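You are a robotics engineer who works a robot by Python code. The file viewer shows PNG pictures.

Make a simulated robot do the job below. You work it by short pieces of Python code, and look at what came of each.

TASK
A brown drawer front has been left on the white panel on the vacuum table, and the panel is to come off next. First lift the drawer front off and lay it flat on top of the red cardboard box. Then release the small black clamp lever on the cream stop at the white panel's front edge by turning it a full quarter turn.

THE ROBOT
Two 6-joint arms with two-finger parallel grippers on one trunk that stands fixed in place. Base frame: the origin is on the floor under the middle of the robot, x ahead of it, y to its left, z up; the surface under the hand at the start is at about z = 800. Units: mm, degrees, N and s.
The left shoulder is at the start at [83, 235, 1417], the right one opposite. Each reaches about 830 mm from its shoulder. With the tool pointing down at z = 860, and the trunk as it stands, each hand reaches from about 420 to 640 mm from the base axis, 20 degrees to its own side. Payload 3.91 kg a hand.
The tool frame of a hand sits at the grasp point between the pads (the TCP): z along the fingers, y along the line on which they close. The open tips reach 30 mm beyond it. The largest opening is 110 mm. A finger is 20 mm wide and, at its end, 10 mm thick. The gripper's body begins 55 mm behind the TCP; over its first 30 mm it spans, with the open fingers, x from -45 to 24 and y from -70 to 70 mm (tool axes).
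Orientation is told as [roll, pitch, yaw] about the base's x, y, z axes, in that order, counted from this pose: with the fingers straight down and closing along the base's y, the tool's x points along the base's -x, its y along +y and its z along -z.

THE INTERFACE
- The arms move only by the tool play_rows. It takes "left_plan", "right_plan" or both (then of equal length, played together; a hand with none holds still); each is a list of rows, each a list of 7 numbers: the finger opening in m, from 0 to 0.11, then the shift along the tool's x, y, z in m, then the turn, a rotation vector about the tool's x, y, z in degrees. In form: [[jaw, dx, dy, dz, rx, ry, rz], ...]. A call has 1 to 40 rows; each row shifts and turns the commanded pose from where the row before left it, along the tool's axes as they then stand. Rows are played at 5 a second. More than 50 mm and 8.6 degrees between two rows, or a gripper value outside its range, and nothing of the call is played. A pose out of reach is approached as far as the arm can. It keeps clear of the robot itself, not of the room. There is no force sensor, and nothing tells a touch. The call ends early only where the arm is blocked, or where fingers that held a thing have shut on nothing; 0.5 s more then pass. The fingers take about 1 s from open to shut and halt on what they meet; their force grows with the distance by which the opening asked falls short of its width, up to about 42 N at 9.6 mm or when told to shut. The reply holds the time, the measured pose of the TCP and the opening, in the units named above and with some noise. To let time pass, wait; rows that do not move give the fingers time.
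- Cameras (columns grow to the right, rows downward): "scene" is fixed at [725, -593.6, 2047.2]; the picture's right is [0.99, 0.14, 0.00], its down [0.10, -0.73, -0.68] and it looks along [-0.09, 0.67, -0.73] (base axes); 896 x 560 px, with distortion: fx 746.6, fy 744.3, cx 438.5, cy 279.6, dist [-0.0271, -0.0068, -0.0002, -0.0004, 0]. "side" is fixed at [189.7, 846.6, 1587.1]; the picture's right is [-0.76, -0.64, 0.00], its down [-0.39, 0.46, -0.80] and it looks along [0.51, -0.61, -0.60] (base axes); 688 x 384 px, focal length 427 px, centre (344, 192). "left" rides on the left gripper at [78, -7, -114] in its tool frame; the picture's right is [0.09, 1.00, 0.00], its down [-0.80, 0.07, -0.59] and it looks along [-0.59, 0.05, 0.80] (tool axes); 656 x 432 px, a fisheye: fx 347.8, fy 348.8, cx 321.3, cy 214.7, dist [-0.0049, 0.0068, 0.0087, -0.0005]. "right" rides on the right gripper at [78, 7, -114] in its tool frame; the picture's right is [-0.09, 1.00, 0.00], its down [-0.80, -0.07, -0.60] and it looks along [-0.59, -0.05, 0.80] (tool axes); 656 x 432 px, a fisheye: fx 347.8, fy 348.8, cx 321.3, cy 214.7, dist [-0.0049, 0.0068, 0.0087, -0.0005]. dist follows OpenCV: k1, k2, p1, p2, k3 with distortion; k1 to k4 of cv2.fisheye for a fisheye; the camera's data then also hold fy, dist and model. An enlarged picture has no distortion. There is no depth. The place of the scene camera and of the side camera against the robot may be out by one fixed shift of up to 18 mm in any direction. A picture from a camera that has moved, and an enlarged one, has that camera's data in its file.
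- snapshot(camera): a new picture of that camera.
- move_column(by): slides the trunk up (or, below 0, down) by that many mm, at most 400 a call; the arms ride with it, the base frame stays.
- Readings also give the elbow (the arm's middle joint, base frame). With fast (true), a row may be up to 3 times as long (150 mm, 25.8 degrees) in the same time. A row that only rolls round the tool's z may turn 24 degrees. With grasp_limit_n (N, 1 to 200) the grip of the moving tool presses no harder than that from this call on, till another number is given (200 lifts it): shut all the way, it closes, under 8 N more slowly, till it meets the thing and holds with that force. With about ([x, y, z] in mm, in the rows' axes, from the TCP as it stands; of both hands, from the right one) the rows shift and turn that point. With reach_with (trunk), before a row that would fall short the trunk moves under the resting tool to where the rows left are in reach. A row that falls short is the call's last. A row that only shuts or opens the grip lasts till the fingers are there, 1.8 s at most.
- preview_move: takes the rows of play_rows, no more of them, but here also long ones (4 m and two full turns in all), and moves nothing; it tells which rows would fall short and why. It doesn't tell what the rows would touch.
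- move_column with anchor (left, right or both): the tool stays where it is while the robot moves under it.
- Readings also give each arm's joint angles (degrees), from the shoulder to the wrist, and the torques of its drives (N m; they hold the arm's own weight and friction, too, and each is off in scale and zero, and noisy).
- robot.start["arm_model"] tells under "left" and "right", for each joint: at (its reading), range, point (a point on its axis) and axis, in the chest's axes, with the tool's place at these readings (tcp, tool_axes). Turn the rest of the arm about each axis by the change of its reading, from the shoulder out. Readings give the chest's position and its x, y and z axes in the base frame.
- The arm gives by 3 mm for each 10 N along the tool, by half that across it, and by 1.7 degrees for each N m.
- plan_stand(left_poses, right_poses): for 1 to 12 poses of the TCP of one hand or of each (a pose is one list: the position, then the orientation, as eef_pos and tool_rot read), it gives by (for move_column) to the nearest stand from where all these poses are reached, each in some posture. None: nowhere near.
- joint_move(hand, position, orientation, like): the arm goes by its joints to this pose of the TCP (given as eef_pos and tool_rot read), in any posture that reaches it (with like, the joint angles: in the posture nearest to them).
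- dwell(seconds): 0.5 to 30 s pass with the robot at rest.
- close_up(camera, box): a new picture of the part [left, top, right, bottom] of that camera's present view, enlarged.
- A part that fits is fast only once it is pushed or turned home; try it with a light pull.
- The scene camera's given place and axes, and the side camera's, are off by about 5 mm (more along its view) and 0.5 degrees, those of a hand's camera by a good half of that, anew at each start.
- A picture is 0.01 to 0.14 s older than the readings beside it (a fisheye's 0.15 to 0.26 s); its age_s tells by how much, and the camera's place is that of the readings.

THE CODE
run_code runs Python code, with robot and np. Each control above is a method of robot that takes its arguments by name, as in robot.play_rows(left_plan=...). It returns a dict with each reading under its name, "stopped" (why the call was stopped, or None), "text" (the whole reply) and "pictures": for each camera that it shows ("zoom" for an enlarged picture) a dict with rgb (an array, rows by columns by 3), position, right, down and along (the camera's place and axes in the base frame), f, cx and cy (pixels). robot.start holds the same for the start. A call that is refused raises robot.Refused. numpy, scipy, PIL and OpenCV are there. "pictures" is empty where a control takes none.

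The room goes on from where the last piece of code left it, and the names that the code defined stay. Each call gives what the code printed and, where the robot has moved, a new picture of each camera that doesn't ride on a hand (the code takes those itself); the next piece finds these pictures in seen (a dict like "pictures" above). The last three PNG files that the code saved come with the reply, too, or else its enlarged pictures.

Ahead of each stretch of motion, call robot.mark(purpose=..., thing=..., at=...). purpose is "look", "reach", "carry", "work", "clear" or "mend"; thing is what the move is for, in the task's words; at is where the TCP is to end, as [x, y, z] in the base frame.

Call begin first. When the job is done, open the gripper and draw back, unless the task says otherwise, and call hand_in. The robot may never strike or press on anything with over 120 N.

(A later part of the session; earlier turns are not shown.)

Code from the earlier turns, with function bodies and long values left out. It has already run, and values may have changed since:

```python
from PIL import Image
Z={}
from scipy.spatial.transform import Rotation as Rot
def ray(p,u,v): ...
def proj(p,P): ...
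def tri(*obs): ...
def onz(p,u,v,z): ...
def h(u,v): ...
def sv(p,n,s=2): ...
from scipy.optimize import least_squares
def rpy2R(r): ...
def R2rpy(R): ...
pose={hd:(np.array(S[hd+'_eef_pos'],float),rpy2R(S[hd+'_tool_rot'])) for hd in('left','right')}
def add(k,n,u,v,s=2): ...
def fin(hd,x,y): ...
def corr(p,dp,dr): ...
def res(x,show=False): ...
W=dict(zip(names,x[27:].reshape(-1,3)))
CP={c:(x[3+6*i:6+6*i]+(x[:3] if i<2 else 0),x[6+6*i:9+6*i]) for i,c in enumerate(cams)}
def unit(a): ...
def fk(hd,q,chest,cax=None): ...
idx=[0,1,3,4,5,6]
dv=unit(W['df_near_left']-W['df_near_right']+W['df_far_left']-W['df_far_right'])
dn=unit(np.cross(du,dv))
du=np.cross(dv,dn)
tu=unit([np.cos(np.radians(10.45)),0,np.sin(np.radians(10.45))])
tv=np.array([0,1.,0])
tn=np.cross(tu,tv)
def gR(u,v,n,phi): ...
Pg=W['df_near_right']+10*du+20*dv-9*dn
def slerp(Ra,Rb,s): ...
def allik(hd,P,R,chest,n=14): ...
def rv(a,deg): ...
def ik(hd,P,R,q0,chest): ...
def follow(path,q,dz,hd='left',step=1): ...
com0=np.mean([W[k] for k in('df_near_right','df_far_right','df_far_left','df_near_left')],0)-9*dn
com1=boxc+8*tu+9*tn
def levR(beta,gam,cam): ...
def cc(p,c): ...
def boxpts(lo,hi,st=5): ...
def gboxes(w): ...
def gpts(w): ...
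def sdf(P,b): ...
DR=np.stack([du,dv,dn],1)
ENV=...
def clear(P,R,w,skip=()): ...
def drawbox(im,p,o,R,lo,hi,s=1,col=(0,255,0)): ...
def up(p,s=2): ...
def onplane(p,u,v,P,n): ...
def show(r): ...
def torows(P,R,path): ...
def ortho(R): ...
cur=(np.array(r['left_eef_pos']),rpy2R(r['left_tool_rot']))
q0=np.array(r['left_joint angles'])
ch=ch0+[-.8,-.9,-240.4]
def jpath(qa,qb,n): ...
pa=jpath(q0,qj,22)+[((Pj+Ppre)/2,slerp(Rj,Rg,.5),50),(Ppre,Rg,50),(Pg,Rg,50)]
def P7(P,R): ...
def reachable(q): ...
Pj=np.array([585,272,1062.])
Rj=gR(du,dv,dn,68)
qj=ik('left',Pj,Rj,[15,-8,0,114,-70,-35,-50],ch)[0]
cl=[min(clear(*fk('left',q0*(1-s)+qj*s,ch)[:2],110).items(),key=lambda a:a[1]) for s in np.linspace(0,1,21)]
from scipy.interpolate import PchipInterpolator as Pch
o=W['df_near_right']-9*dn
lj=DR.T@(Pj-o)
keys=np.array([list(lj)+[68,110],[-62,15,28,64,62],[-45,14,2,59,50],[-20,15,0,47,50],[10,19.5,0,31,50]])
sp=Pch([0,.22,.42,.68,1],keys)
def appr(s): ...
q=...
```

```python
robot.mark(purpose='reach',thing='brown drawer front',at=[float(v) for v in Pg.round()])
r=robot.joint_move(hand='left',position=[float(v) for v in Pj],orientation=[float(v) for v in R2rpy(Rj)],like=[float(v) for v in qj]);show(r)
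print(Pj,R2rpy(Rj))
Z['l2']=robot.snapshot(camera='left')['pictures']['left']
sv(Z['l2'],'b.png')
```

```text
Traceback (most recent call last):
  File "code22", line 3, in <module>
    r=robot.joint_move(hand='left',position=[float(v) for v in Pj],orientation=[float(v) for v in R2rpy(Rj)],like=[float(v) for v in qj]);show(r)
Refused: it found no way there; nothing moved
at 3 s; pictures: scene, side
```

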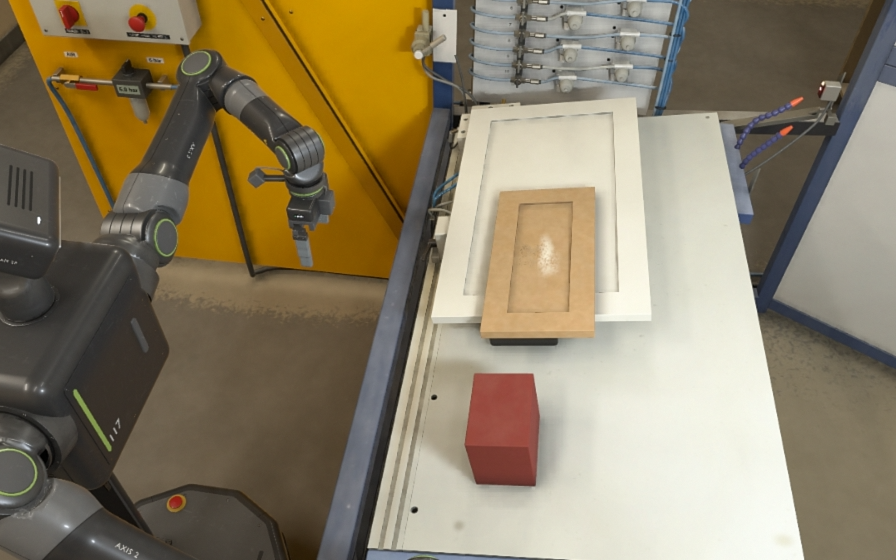

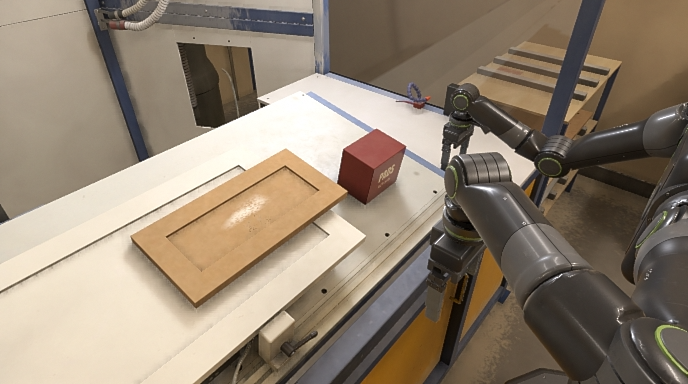

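```python
for n in (17,18,19,20,22,26,30):
    pa=jpath(q0,qj,n)+[appr(s) for s in (.2,.4,.6,.8,1)]
    j6=[q0[5]+(qj[5]-q0[5])*k/n for k in range(1,n+1)];k=int(np.argmin(np.abs(j6)))
    print(n,k+1,round(j6[k],1),robot.preview_move(left_plan=torows(*cur,pa))['text'][:260])
```

```text
17 12 -3.1 left hand would fall short: row 12, 13, 14, 15, 16, 17, 18, 19, 20, 21, 22 (row 12: the arm can't take that pose from this posture; short by 11.0 mm and 7.0 degrees; another posture of the arm reaches the last pose; with reach_with the robot looks for a place 
18 12 2.0 left hand would fall short: row 13, 14, 15, 16, 17, 18, 19, 20, 21, 22, 23 (row 13: the arm can't take that pose from this posture; short by 17.0 mm and 13.0 degrees; another posture of the arm reaches the last pose; with reach_with the robot looks for a place
19 13 -0.3 left hand would fall short: row 13, 14, 15, 16, 17, 18, 19, 20, 21, 22, 23, 24 (row 13: the arm can't take that pose from this posture; short by 3.0 mm and 2.0 degrees; another posture of the arm reaches the last pose; with reach_with the robot looks for a pla
20 14 -2.3 left hand would fall short: row 14, 15, 16, 17, 18, 19, 20, 21, 22, 23, 24, 25 (row 14: the arm can't take that pose from this posture; short by 8.0 mm and 6.0 degrees; another posture of the arm reaches the last pose; with reach_with the robot looks for a pla
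22 15 0.0 left hand would fall short: row 16, 17, 18, 19, 20, 21, 22, 23, 24, 25, 26, 27 (row 16: the arm can't take that pose from this posture; short by 18.0 mm and 13.0 degrees; another posture of the arm reaches the last pose; with reach_with the robot looks for a p
26 18 -1.3 left hand would fall short: row 18, 19, 20, 21, 22, 23, 24, 25, 26, 27, 28, 29, 30, 31 (row 18: the arm can't take that pose from this posture; short by 5.0 mm and 4.0 degrees; another posture of the arm reaches the last pose; with reach_with the robot looks f
30 20 2.0 left hand would fall short: row 21, 22, 23, 24, 25, 26, 27, 28, 29, 30, 31, 32, 33, 34, 35 (row 21: the arm can't take that pose from this posture; short by 7.0 mm and 5.0 degrees; another posture of the arm reaches the last pose; with reach_with the robot loo
at 3 s; pictures: scene, side
```

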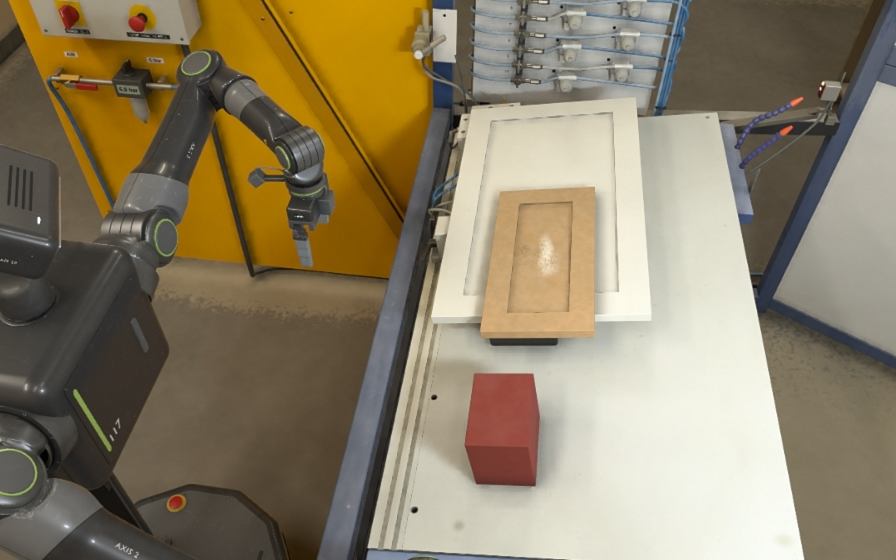

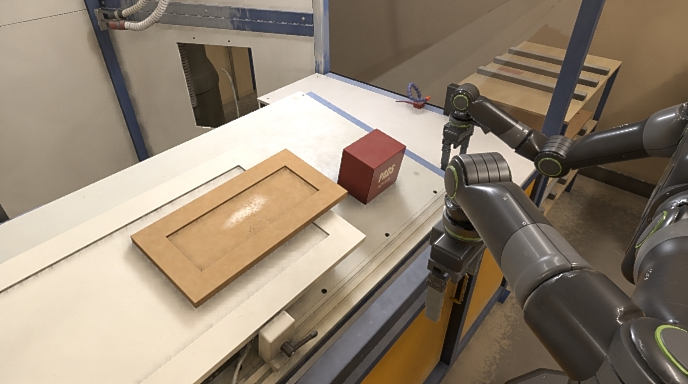

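```python
robot.mark(purpose='reach',thing='brown drawer front',at=[float(v) for v in Pg.round()])
cands=[(np.array([555,272,1085.]),gR(du,dv,dn,74)),(np.array([520,285,1095.]),gR(du,dv,dn,82))]
for s in (.9,.8):
    p,R,_=fk('left',q0*(1-s)+qj*s,ch);cands.append((p,ortho(R)))
for Pc,Rc in cands:
    qc,e=ik('left',Pc,Rc,qj,ch)
    wc=min(min(v[0] for v in clear(*fk('left',q0*(1-s)+qc*s,ch)[:2],110).values()) for s in np.linspace(0,1,21))
    print(Pc.round(),R2rpy(Rc).round(1),qc.round(1),wc)
    try:
        r=robot.joint_move(hand='left',position=[float(v) for v in Pc],orientation=[float(v) for v in R2rpy(Rc)],like=[float(v) for v in qc]);show(r);break
    except robot.Refused as ex:print('refused',ex)
```

```text
[ 555.  272. 1085.] [ 99.6  -4.  -74.6] [ 12.5  -0.5   0.  129.9 -27.3 -45.2 -69.4] 58.2
refused it found no way there; nothing moved
[ 520.  285. 1095.] [100.1  -2.7 -82.5] [  8.   12.    0.  137.8 -13.6 -48.3 -67.6] 72.4
refused it found no way there; nothing moved
[ 574.  291. 1117.] [116.7  15.3 -66.3] [ 14.2   6.8   0.  121.8 -44.4 -28.1 -67.6] 68.2
refused it found no way there; nothing moved
[ 555.  286. 1162.] [138.1  34.4 -56.4] [ 13.8  17.7   0.  122.9 -47.4 -15.2 -75.5] 110.6
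refused it found no way there; nothing moved
at 3 s; pictures: scene, side
```

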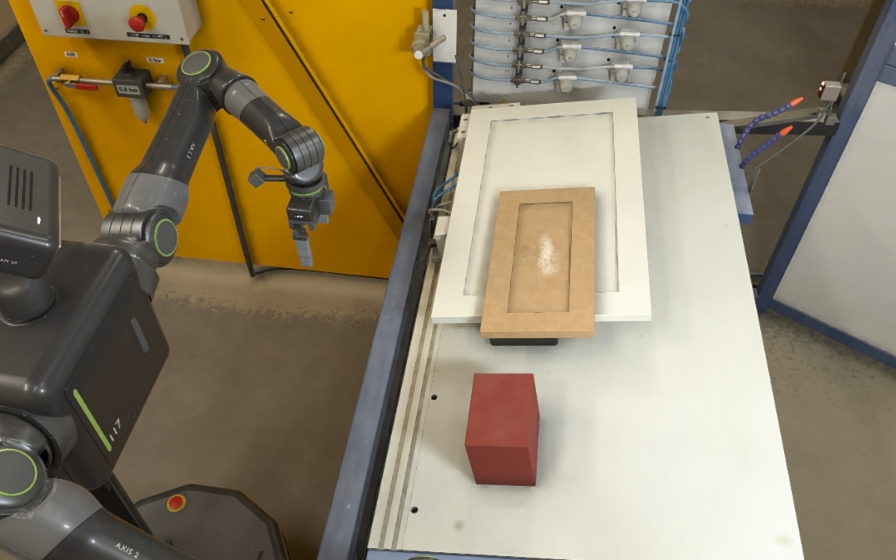

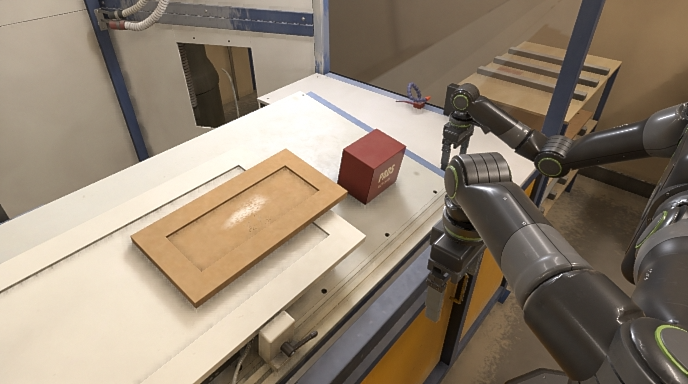

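```python
for q in ([20,20,0,90,0,-60,0],[20,20,0,90,0,60,0],[20,20,0,90,0,-30,0],[20,20,0,90,-90,-60,0],[20,20,0,90,-90,60,0],[20,20,0,90,0,-60,-90],[38,-7,0,72,-91,-72,-8],[38,-7,0,72,-91,-72,0],[38,-7,0,72,-91,-72,-30],[38,-7,0,72,-91,-72,30]):
    p,R,_=fk('left',np.array(q,float),ch);R=ortho(R)
    t=robot.preview_move(left_plan=torows(*cur,[(p,R,60)]))['text']
    print(q,robot.plan_stand(left_poses=[P7(p,R)])['text'],'|',t[35:230])
```

```text
[20, 20, 0, 90, 0, -60, 0] by: 0.0 | row 1: joint 6 at its end (1 is at the shoulder); short by 125.0 mm and 16.0 degrees; another posture of the arm reaches the last pose; with reach_with the robot looks for a place from which the 
[20, 20, 0, 90, 0, 60, 0] by: 0.0 | row 1: the arm can't take that pose from this posture; short by 243.0 mm and 169.0 degrees; another posture of the arm reaches the last pose; with reach_with the robot looks for a place from whic
[20, 20, 0, 90, 0, -30, 0] by: 0.0 | row 1: joint 4, 6 at its end (1 is at the shoulder); short by 115.0 mm and 24.0 degrees; another posture of the arm reaches the last pose; with reach_with the robot looks for a place from which t
[20, 20, 0, 90, -90, -60, 0] by: 0.0 | row 1: joint 2 at its end (1 is at the shoulder); short by 228.0 mm and 99.0 degrees; another posture of the arm reaches the last pose; with reach_with the robot looks for a place from which the 
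[20, 20, 0, 90, -90, 60, 0] by: 0.0 | row 1: joint 3, 5 at its end (1 is at the shoulder); short by 297.0 mm and 138.0 degrees; another posture of the arm reaches the last pose; with reach_with the robot looks for a place from which 
[20, 20, 0, 90, 0, -60, -90] by: 0.0 | row 1: joint 2 at its end (1 is at the shoulder); short by 337.0 mm and 91.0 degrees; another posture of the arm reaches the last pose; with reach_with the robot looks for a place from which the 
[38, -7, 0, 72, -91, -72, -8] by: -200.0 | row 1: joint 2 at its end (1 is at the shoulder); short by 335.0 mm and 85.0 degrees; another posture of the arm reaches the last pose; with reach_with the robot looks for a place from which the 
[38, -7, 0, 72, -91, -72, 0] by: -200.0 | row 1: joint 2 at its end (1 is at the shoulder); short by 333.0 mm and 84.0 degrees; another posture of the arm reaches the last pose; with reach_with the robot looks for a place from which the 
[38, -7, 0, 72, -91, -72, -30] by: -200.0 | row 1: joint 2 at its end (1 is at the shoulder); short by 338.0 mm and 91.0 degrees; another posture of the arm reaches the last pose; with reach_with the robot looks for a place from which the 
[38, -7, 0, 72, -91, -72, 30] by: -200.0 | row 1: joint 2 at its end (1 is at the shoulder); short by 326.0 mm and 83.0 degrees; another posture of the arm reaches the last pose; with reach_with the robot looks for a place from which the
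at 3 s; pictures: scene, side
```

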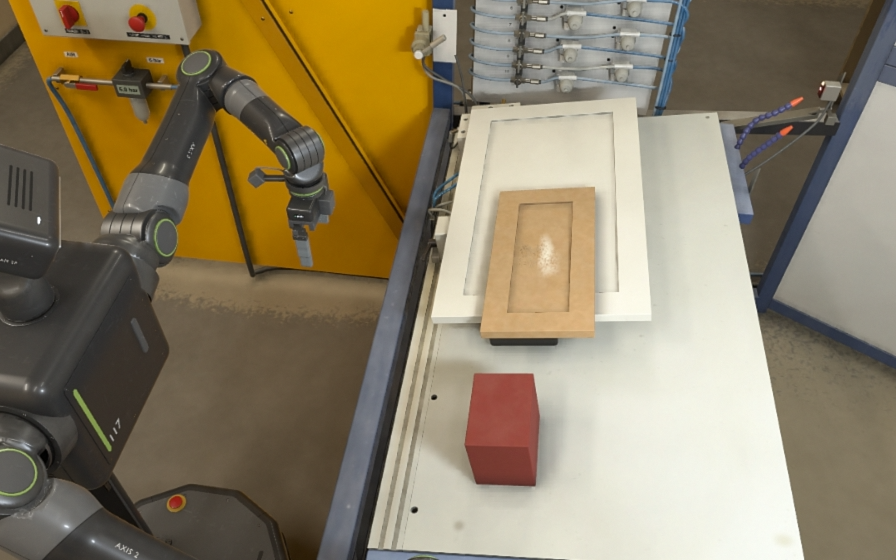

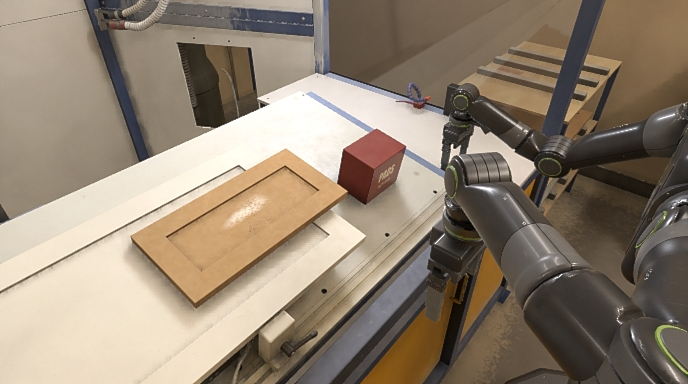

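```python
robot.mark(purpose='reach',thing='brown drawer front',at=[float(v) for v in Pg.round()])
def jm(P,R,like=None):
    kw={} if like is None else {'like':[float(v) for v in like]}
    try:
        r=robot.joint_move(hand='left',position=[float(v) for v in P],orientation=[float(v) for v in R2rpy(R)],**kw);show(r);return r
    except robot.Refused as ex:print('refused',ex);return None
Pc,Rc=np.array([565,272,1070.]),gR(du,dv,dn,81)
qc,e=ik('left',Pc,Rc,qj,ch);print(qc.round(1),min(clear(Pc,Rc,110).values()))
rr=jm(Pc,Rc) if abs(qc[4])<14 else None
if rr is None:
    s=.56;qm=q0*(1-s)+qj*s;p,R,_=fk('left',qm,ch);print(qm.round(1))
    rr=jm(p,ortho(R),qm)
```

```text
[ 10.7   5.8   0.  127.5 -17.9 -40.2 -69.1] (44.4, 'f-b')
[ 12.8  44.    0.  125.3 -54.7  15.7 -94.3]
refused it found no way there; nothing moved
at 3 s; pictures: scene, side
```

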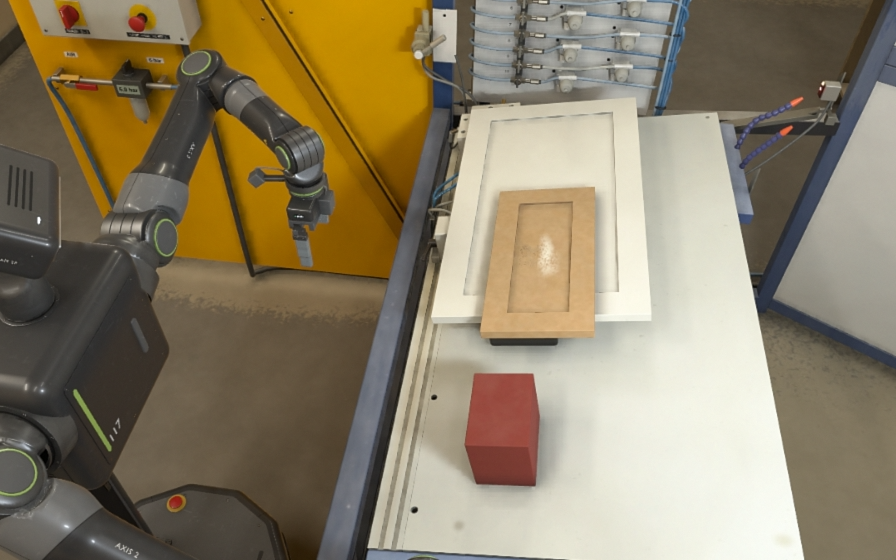

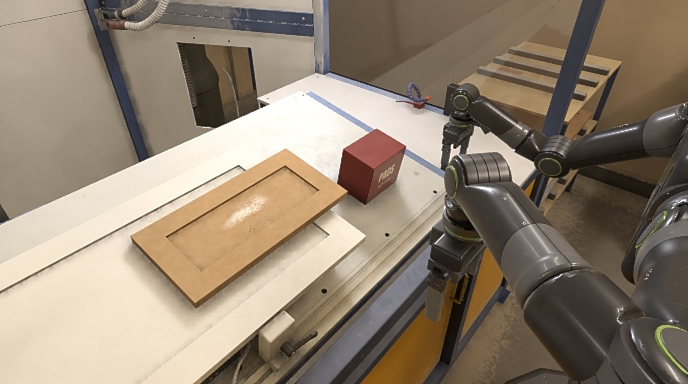

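```python
robot.mark(purpose='reach',thing='brown drawer front',at=[float(v) for v in Pg.round()])
Pc,Rc=np.array([565,272,1070.]),gR(du,dv,dn,85)
qc,e=ik('left',Pc,Rc,qj,ch);print(qc.round(1),min(clear(Pc,Rc,110).values()))
rr=jm(Pc,Rc) if abs(qc[4])<14 else None
```

```text
[ 10.2   9.7   0.  127.6 -11.7 -39.  -70. ] (44.7, 'f-b')
refused it found no way there; nothing moved
at 3 s; pictures: scene, side
```

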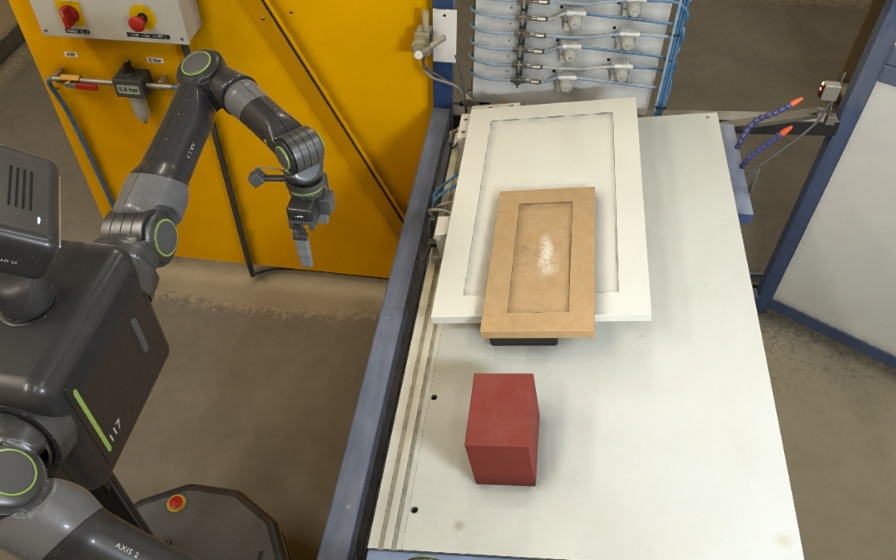

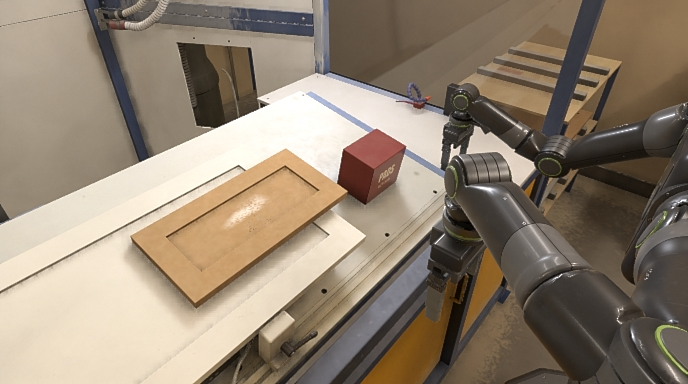

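```python
from scipy.optimize import minimize
Pj=np.array([588,270,1040.]);Rj=gR(du,dv,dn,67)
qj=ik('left',Pj,Rj,qj,ch)[0];print(qj.round(1),min(clear(Pj,Rj,50).values()))
def mk(x):return np.array([x[0],x[1],0,x[2],x[3],12,x[4]])
def cost(x):
    qm=mk(x);qs=[q0*(1-s)+qm*s for s in np.linspace(0,1,9)]+[qm*(1-s)+qj*s for s in np.linspace(0,1,5)[1:]]
    F=[fk('left',q,ch) for q in qs]
    return sum(np.linalg.norm(a[0]-b[0])+100*Rot.from_matrix(a[1].T@b[1]).magnitude() for a,b in zip(F,F[1:]))+1.0*(np.linalg.norm(qm-q0)+np.linalg.norm(qm-qj))
so=minimize(cost,[0,20,122,-55,-70],method='L-BFGS-B',bounds=[(-10,30),(0,60),(100,135),(-80,-40),(-100,-40)],options={'maxiter':25,'eps':.05})
qm=mk(so.x);print(qm.round(1),so.fun)
for q in [q0*(1-s)+qm*s for s in np.linspace(0,1,7)]+[qm*(1-s)+qj*s for s in np.linspace(0,1,5)[1:]]:
    p,R,pts=fk('left',q,ch);print(p.round(),R[:,2].round(2),min(clear(p,R,70).items(),key=lambda a:a[1]))
def timed(fun,vmax=32,wmax=7.5,ramp=3,N=200):
    # fun(s)->(P,R,w); rows with soft start and end
    ss=np.linspace(0,1,N);F=[fun(s) for s in ss]
    d=[max(np.linalg.norm(a[0]-b[0])/vmax,np.degrees(Rot.from_matrix(a[1].T@b[1]).magnitude())/wmax,1e-6) for a,b in zip(F,F[1:])]
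    L=np.r_[0,np.cumsum(d)];n=1
    while True:
        v=np.minimum(1,np.minimum(np.arange(1,n+1),np.arange(n,0,-1))/ramp)
        if v.sum()>=L[-1]:break
        n+=1
    return [fun(s) for s in np.interp(np.cumsum(v)/v.sum()*L[-1],L,ss)]
p00,R00,_=fk('left',q0,ch)
def f1(s):
    p,R,_=fk('left',q0*(1-s)+qm*s,ch);return (p+(cur[0]-p00)*(1-s),ortho(R),110-60*min(1,s*1.2))
pa=timed(f1);rows=torows(*cur,pa);print(len(rows),cur[0]-p00,robot.preview_move(left_plan=rows)['text'])
```

```text
[ 12.8  -5.7   0.  117.7 -46.8 -37.2 -54.9] (41.0, 'f-')
[  4.8  26.6   0.  110.3 -51.7  12.  -75.3] 1014.4525726801124
[ 335.  394. 1076.] [ 0.  0. -1.] ('rail', (209.6, 'f-'))
[ 375.  337. 1053.] [ 0.12 -0.41 -0.91] ('rail', (159.1, 'f+'))
[ 414.  290. 1053.] [ 0.24 -0.72 -0.65] ('rail', (138.3, 'f+'))
[ 455.  261. 1065.] [ 0.38 -0.87 -0.31] ('panel', (144.5, 'block'))
[ 495.  255. 1075.] [ 0.54 -0.84  0.04] ('panel', (112.8, 'block'))
[ 533.  265. 1069.] [ 0.69 -0.65  0.3 ] ('panel', (71.2, 'block'))
[ 565.  280. 1038.] [ 0.83 -0.37  0.41] ('panel', (24.2, 'body'))
[ 578.  283. 1053.] [ 0.88 -0.14  0.46] ('panel', (20.4, 'body'))
[ 586.  285. 1057.] [0.9  0.08 0.43] ('panel', (24.1, 'body'))
[ 589.  282. 1052.] [0.91 0.26 0.32] ('panel', (33.4, 'body'))
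[ 588.  270. 1040.] [0.91 0.39 0.16] ('panel', (32.5, 'f-'))
27 [ 0.00542531 -0.51523832 -0.16533905] every row is in reach
at 3 s; pictures: scene, side
```

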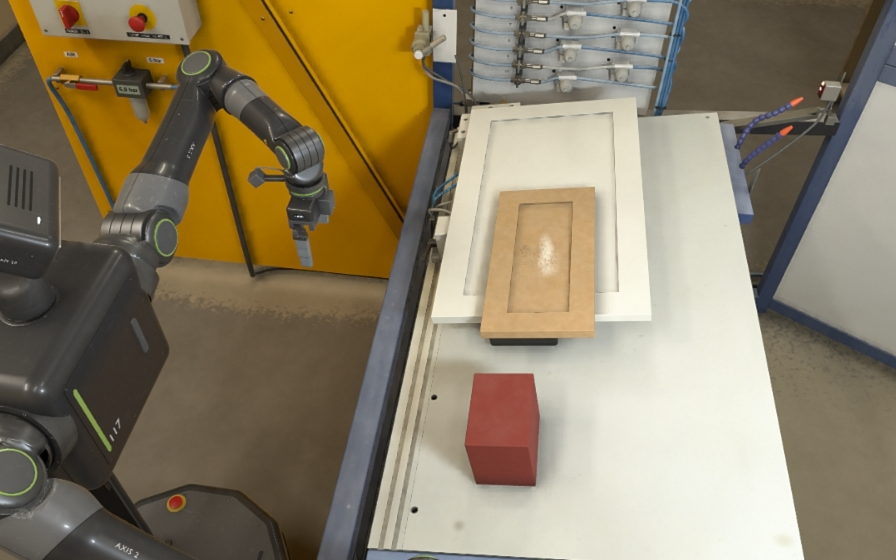

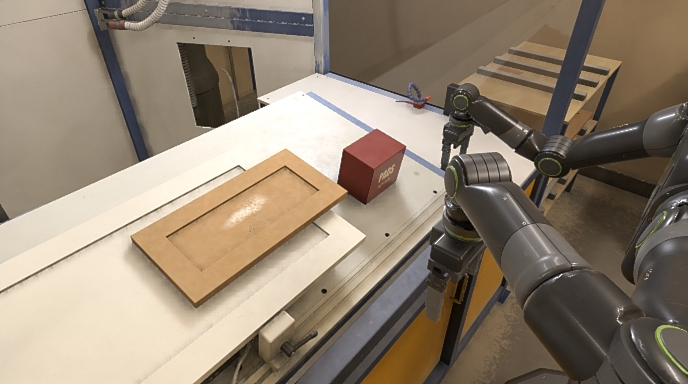

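```python
qm=np.array([1,28,0,119,-52,14,-76.])
Pj=np.array([583,270,1050.]);Rj=gR(du,dv,dn,68);qj=ik('left',Pj,Rj,qj,ch)[0]
wc=min(min(v[0] for v in clear(*fk('left',qm*(1-s)+qj*s,ch)[:2],50).values()) for s in np.linspace(0,1,9));print(wc,fk('left',qm,ch)[0])
pa=timed(f1);rows=torows(*cur,pa);t=robot.preview_move(left_plan=rows)['text'];print(len(rows),t)
if wc>35 and 'every row' in t:
    robot.mark(purpose='reach',thing='brown drawer front',at=[float(v) for v in Pg.round()])
    r=robot.play_rows(left_plan=rows);show(r);cur=pa[-1][:2];print(cur[0],R2rpy(cur[1]))
    if r['stopped'] is None:
        rr=jm(Pj,Rj,qj)
        if rr:r=rr;cur=(Pj,Rj)
```

```text
50.1 [ 517.61010118  255.4277362  1065.63435075]
26 every row is in reach
stopped: None
  t 9.5
  left_eef_pos [514.4, 255.3, 1065.9]
  left_tool_rot [155.3, 60.2, -58.3]
  left_width 48.8
  left_joint angles [0.6, 28.3, 0.0, 119.6, -51.0, 13.6, -76.9]
  left_joint torques [5.84, 4.78, -0.11, 6.25, 0.22, -0.17, 0.03]
  left_elbow [105.5, 399.8, 867.7]
  right_eef_pos [640.8, -233.3, 876.0]
  chest position [4.8, 1.4, 1176.6]
[ 517.61010118  255.4277362  1065.63435075] [155.55756229  60.10477795 -58.26300674]
stopped: None
  t 11.6
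  left_eef_pos [582.8, 268.6, 1051.0]
  left_tool_rot [99.2, -4.9, -68.4]
  left_width 48.8
  left_joint angles [13.0, -4.9, 0.0, 119.9, -43.4, -38.5, -58.0]
  left_joint torques [8.25, -1.25, 0.08, 5.97, -0.16, 0.87, -0.09]
  left_elbow [178.0, 202.8, 840.6]
  right_eef_pos [640.8, -235.0, 877.5]
  chest position [4.9, -0.3, 1176.2]
at 12 s; pictures: scene, side
```

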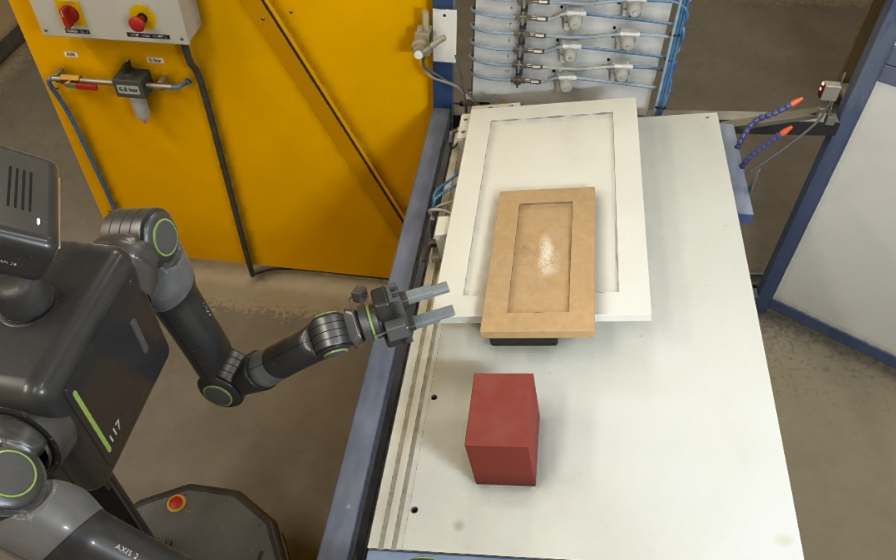

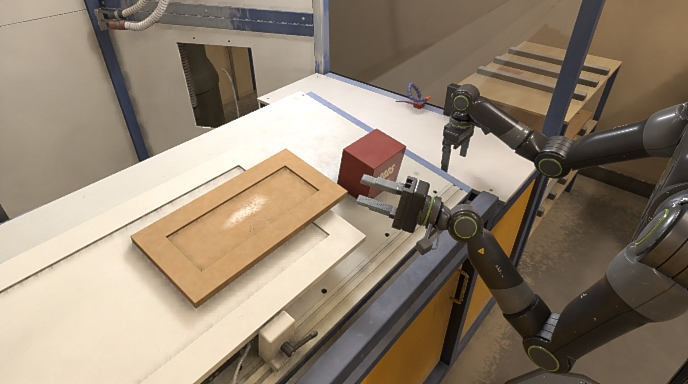

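```python
Rs=pose['left'][1];dpt=Rs.T@CP['left'][0];drt=Rs.T@CP['left'][1]
def meas(r):return np.array(r['left_eef_pos']),rpy2R(r['left_tool_rot'])
def lc(p,R):return corr(p,R@dpt,R@drt)
def overlay(p,fn,r=None,env=('drawer','panel','box'),s=2,extra=()):
    im=up(p,s)
    for k in env:drawbox(im,p,*ENV[k],s=s,col=(0,200,255))
    for b in extra:drawbox(im,p,*b,s=s,col=(255,0,255))
    if r:
        for k,b in gboxes(r['left_width']).items():
            if k in('f+','f-','body','block'):drawbox(im,p,*meas(r),*b,s=s)
    Image.fromarray(im).save(fn)
Z['l2']=robot.snapshot(camera='left')['pictures']['left']
overlay(lc(Z['l2'],meas(r)[1]),'a.png',r)
overlay(cc(robot.close_up(camera='scene',box=[370,260,530,400])['pictures']['zoom'],'scene'),'b.png',r)
overlay(cc(robot.close_up(camera='side',box=[310,150,450,260])['pictures']['zoom'],'side'),'c.png',r)
```

```text
at 12 s; pictures: a.png, b.png, c.png
```

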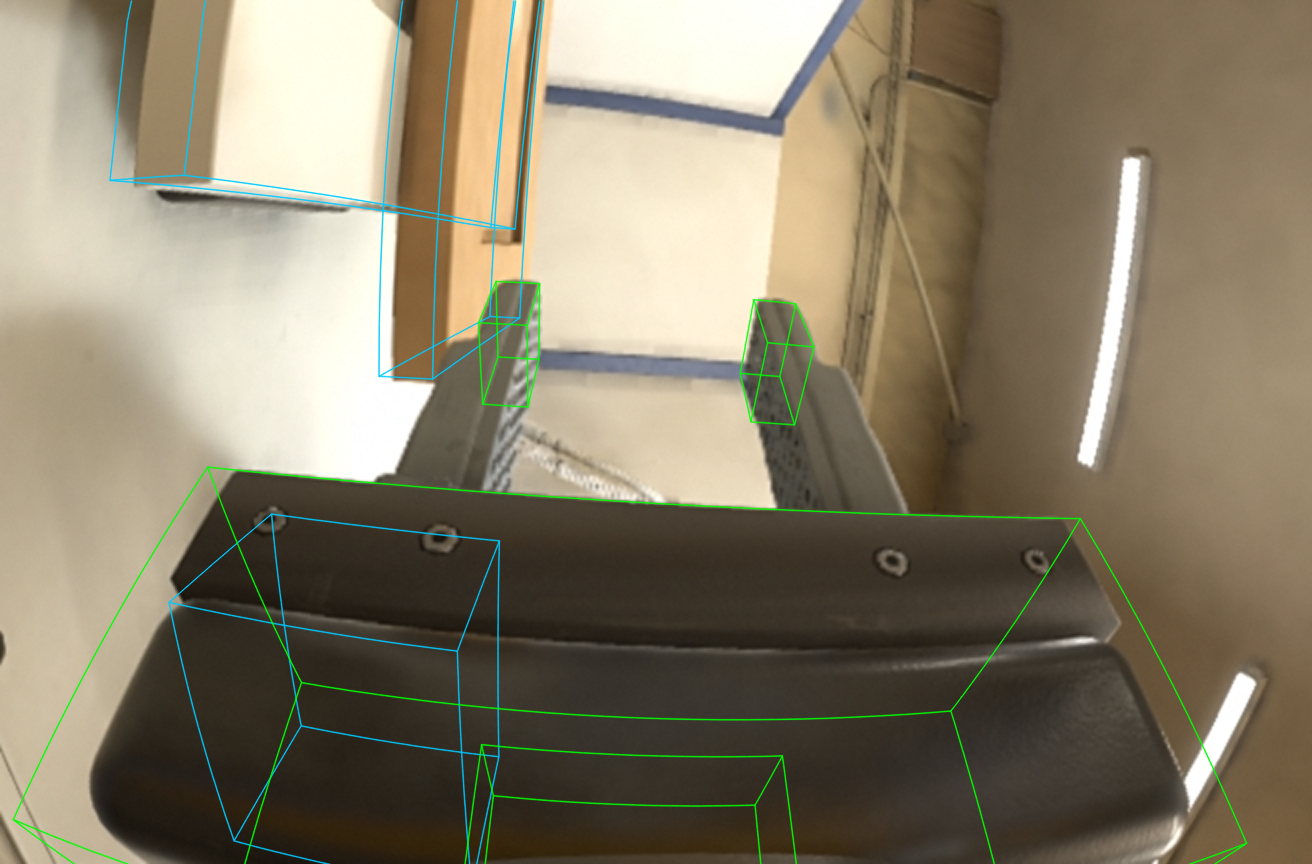

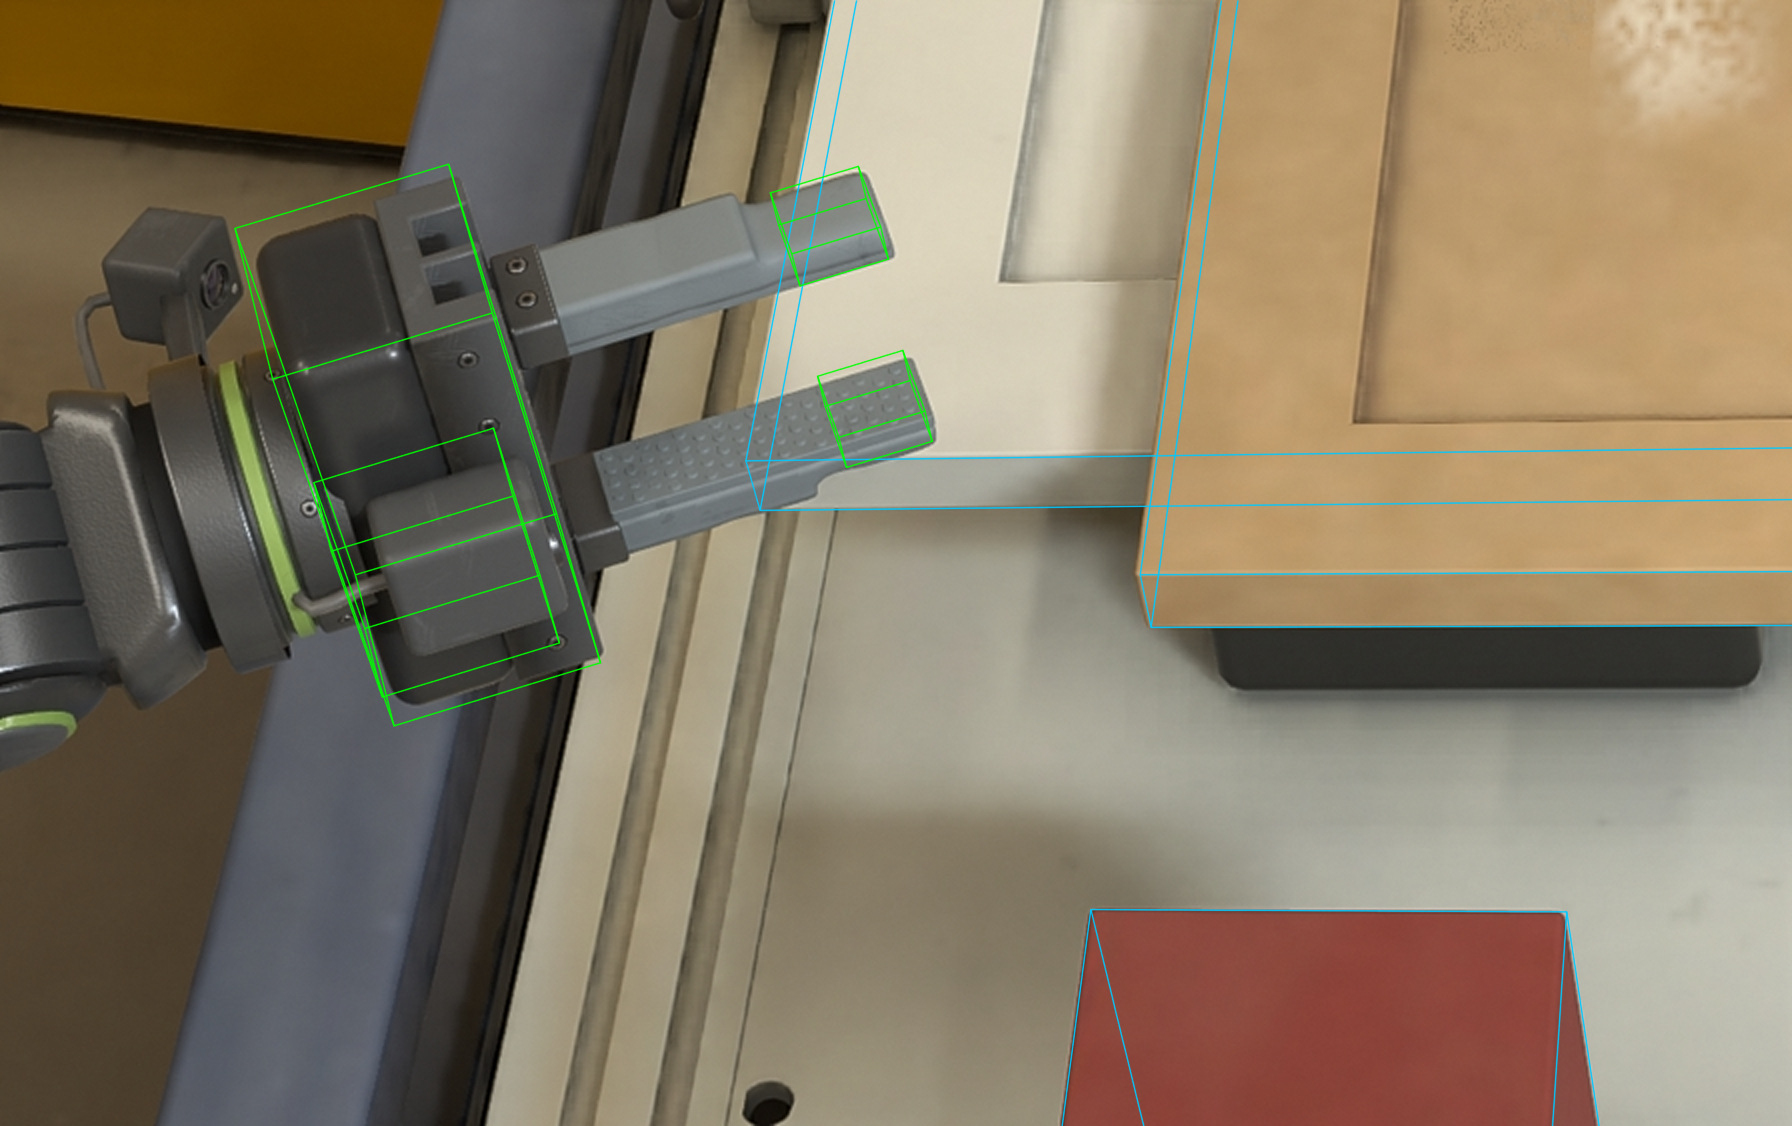

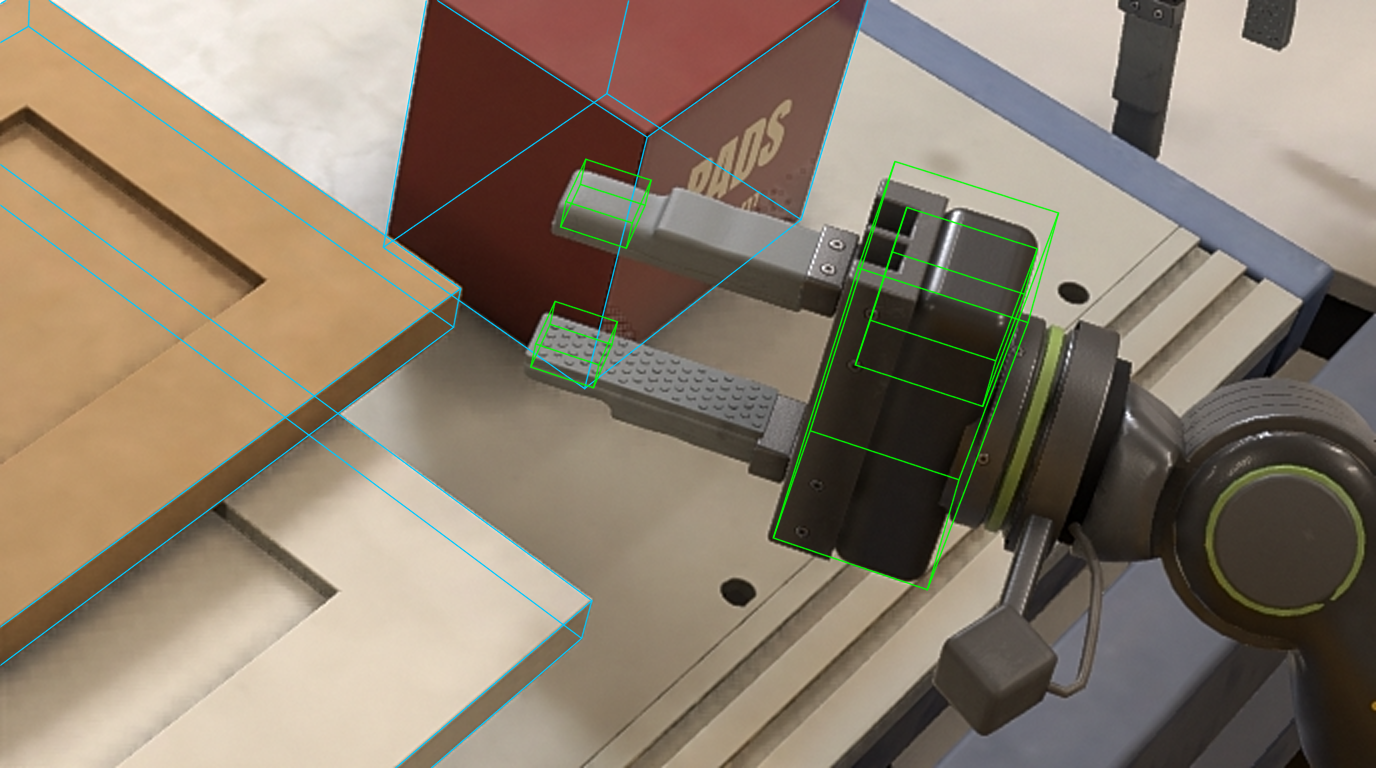

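```python
Pm,Rm=meas(r)
pl=lc(Z['l2'],Rm)
psc=cc(robot.close_up(camera='scene',box=[370,260,530,400])['pictures']['zoom'],'scene')
psd=cc(robot.close_up(camera='side',box=[310,150,450,260])['pictures']['zoom'],'side')
def rs(d):
    e=[]
    for P,uv in((W['df_near_right'],(447,382)),(W['df_near_right']-18*dn,(393,379)),(W['panel_nr'],(210,181)),(W['panel_nr']-18*tn,(134,184))):
        e+=list((proj(pl,P+d)[0]-h(*uv))*.5)
    tip=lambda x,y:Pm+Rm@[x,y,30]-d
    e+=list((proj(psc,tip(10,-24.4))[0]-h(911,357))*.5)
    e+=list((proj(psd,tip(-10,-24.4))[0]-h(544,313))*.5)
    e+=list((proj(psd,tip(10,-24.4))[0]-h(527,353))*.5)
    return e
so=least_squares(rs,np.zeros(3));delta=so.x;print(delta,np.round(so.fun,1))
print(proj(psc,Pm+Rm@[10,-24.4,30])*2,proj(psd,Pm+Rm@[-10,-24.4,30])*2)
```

```text
[-1.61080427 -1.24529537  5.37094647] [ 0.4  0.6  0.3  0.6 -0.8 -0.2 -1.3  0.2 -0.3  1.3  0.9  0.4  0.3  1.1]
[[901.84284671 349.40858579]] [[554.08720115 300.37804006]]
at 12 s; pictures: 146_zoom.png, 147_zoom.png
```

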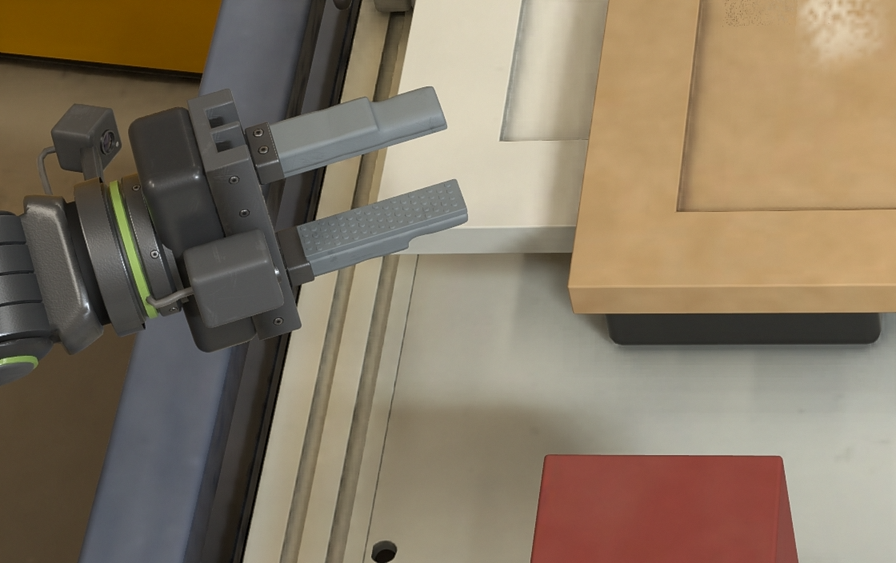

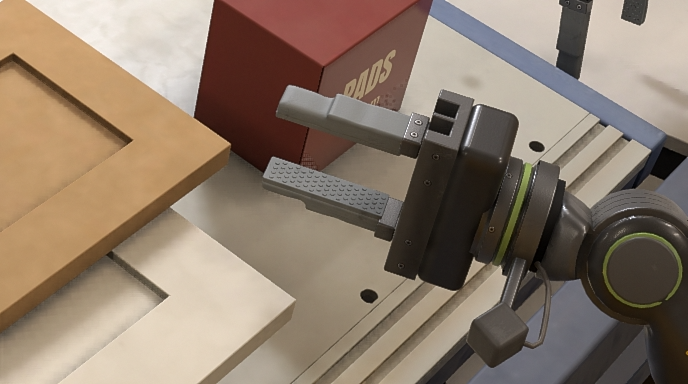

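```python
lj=DR.T@(cur[0]-delta-o)
keys=np.array([list(lj)+[68,50],[-62,15,26,64,50],[-45,14,2,59,50],[-20,15,0,47.5,50],[9.5,18.5,0,31,50]])
sp=Pch([0,.22,.42,.68,1],keys)
def appr(s):
    k=sp(s);return (o+delta+DR@k[:3],gR(du,dv,dn,k[3]),float(k[4]))
pa=timed(appr,vmax=14,wmax=3.5)
Pg2,Rg2,_=pa[-1];c_t=Rg2.T@(com0+delta-Pg2);Rpl=gR(tu,tv,tn,31)
def carry(s,pitch=7,hh=35):
    R=rv(tn,-90*s)@Rpl;sp_=s**1.7
    c0=com0+tn*((com1-com0)@tn)
    c=c0*(1-sp_)+com1*sp_+hh*tn+delta+tu*25*np.sin(np.pi*s)
    return (c-R@c_t,R@rv([1,0,0],-pitch),0)
pc=[carry(s) for s in np.linspace(0,1,13)]+[carry(1,0,0)]
q=follow(pa,r['left_joint angles'],-240,step=3);follow(pc,q,-240)
t=robot.preview_move(left_plan=torows(*cur,pa+pc))['text'];print(len(pa),t)
if 'every row' in t:
    robot.mark(purpose='reach',thing='brown drawer front',at=[float(v) for v in Pg2.round()])
    r=robot.play_rows(left_plan=torows(*cur,pa));show(r);cur=pa[-1][:2];print(cur[0],R2rpy(cur[1]))
    def shifted(p,d):q=dict(p);q['position']=p['position']+d;return q
    Z['l3']=robot.snapshot(camera='left')['pictures']['left']
    overlay(shifted(lc(Z['l3'],meas(r)[1]),-delta),'a.png')
    rw=dict(r);rw['left_eef_pos']=np.array(r['left_eef_pos'])-delta
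    overlay(cc(robot.close_up(camera='scene',box=[410,280,550,400])['pictures']['zoom'],'scene'),'b.png',rw)
    overlay(cc(robot.close_up(camera='side',box=[290,145,430,255])['pictures']['zoom'],'side'),'c.png',rw)
```

```text
0 [ 585.  270. 1046.] [ 13.  -6. 119. -44. -38. -57.] e0.0 m17 el [181. 199. 839.] wr [ 411.  198. 1016.]
3 [ 602.  268. 1016.] [ 13.  -7. 112. -58. -35. -45.] e0.0 m16 el [182. 190. 841.] wr [433. 186. 987.]
6 [629. 267. 994.] [ 17.  -9. 101. -75. -39. -28.] e0.0 m14 el [206. 180. 850.] wr [471. 164. 967.]
9 [650. 268. 996.] [ 24.  -9.  92. -85. -50. -20.] e0.0 m14 el [243. 171. 867.] wr [511. 139. 974.]
12 [668. 269. 999.] [ 32.  -9.  82. -90. -63. -14.] e0.0 m14 el [282. 168. 889.] wr [553. 119. 982.]
15 [ 678.  271. 1001.] [ 37.  -8.  74. -91. -71. -10.] e0.0 m15 el [308. 168. 908.] wr [581. 108. 987.]
0 [ 668.  271. 1062.] [ 39.  -8.  79. -98. -69. -14.] e0.0 m15 el [313. 167. 913.] wr [ 576.  109. 1022.]
1 [ 651.  279. 1059.] [ 32.  -8.  89. -94. -59. -18.] e0.0 m15 el [282. 173. 888.] wr [ 540.  131. 1015.]
2 [ 635.  283. 1056.] [ 26.  -8.  98. -88. -50. -23.] e0.0 m15 el [252. 180. 870.] wr [ 506.  152. 1009.]
3 [ 620.  284. 1053.] [ 21.  -7. 105. -80. -42. -28.] e0.0 m16 el [225. 190. 856.] wr [ 475.  172. 1003.]
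4 [ 605.  284. 1050.] [ 16.  -5. 110. -69. -35. -35.] e0.0 m18 el [201. 204. 845.] wr [447. 192. 998.]
5 [ 592.  280. 1048.] [ 12.  -2. 115. -56. -29. -43.] e0.0 m21 el [179. 221. 837.] wr [424. 211. 993.]
6 [ 580.  275. 1046.] [  9.   1. 118. -41. -25. -53.] e0.0 m24 el [160. 240. 832.] wr [404. 229. 990.]
7 [ 568.  266. 1044.] [  6.   4. 121. -25. -21. -64.] e0.0 m23 el [144. 261. 830.] wr [388. 245. 987.]
8 [ 558.  255. 1042.] [  4.   7. 122.  -5. -19. -78.] e0.0 m22 el [132. 280. 830.] wr [377. 258. 985.]
9 [ 550.  241. 1040.] [  3.  10. 123.  17. -18. -96.] e0.0 m21 el [124. 296. 832.] wr [371. 269. 984.]
10 [ 543.  223. 1039.] [   3.   11.  123.   39.  -19. -114.] e0.0 m21 el [122. 306. 833.] wr [369. 275. 983.]
11 [ 539.  201. 1038.] [   3.   12.  122.   56.  -23. -129.] e0.0 m22 el [126. 308. 834.] wr [373. 276. 984.]
12 [ 537.  175. 1038.] [   5.   11.  121.   68.  -29. -139.] e0.0 m23 el [136. 303. 834.] wr [382. 272. 986.]
13 [ 544.  175. 1004.] [   4.   10.  120.   61.  -33. -135.] e0.0 m24 el [131. 300. 833.] wr [383. 273. 974.]
16 every row is in reach
stopped: None
  t 15.3
  left_eef_pos [678.7, 271.0, 1002.1]
  left_tool_rot [94.1, -9.6, -31.5]
  left_width 48.8
  left_joint angles [37.4, -7.8, 0.0, 74.1, -91.2, -70.8, -10.0]
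  left_joint torques [14.97, -1.02, -0.38, 6.93, -0.67, 0.37, -0.1]
  left_elbow [306.5, 168.1, 909.9]
  right_eef_pos [640.9, -235.3, 877.4]
  chest position [6.3, -0.4, 1176.1]
[ 678.49676919  271.05132906 1001.3281867 ] [ 94.27592545  -9.50230694 -31.59558011]
at 15 s; pictures: scene, side, a.png, b.png, c.png
```

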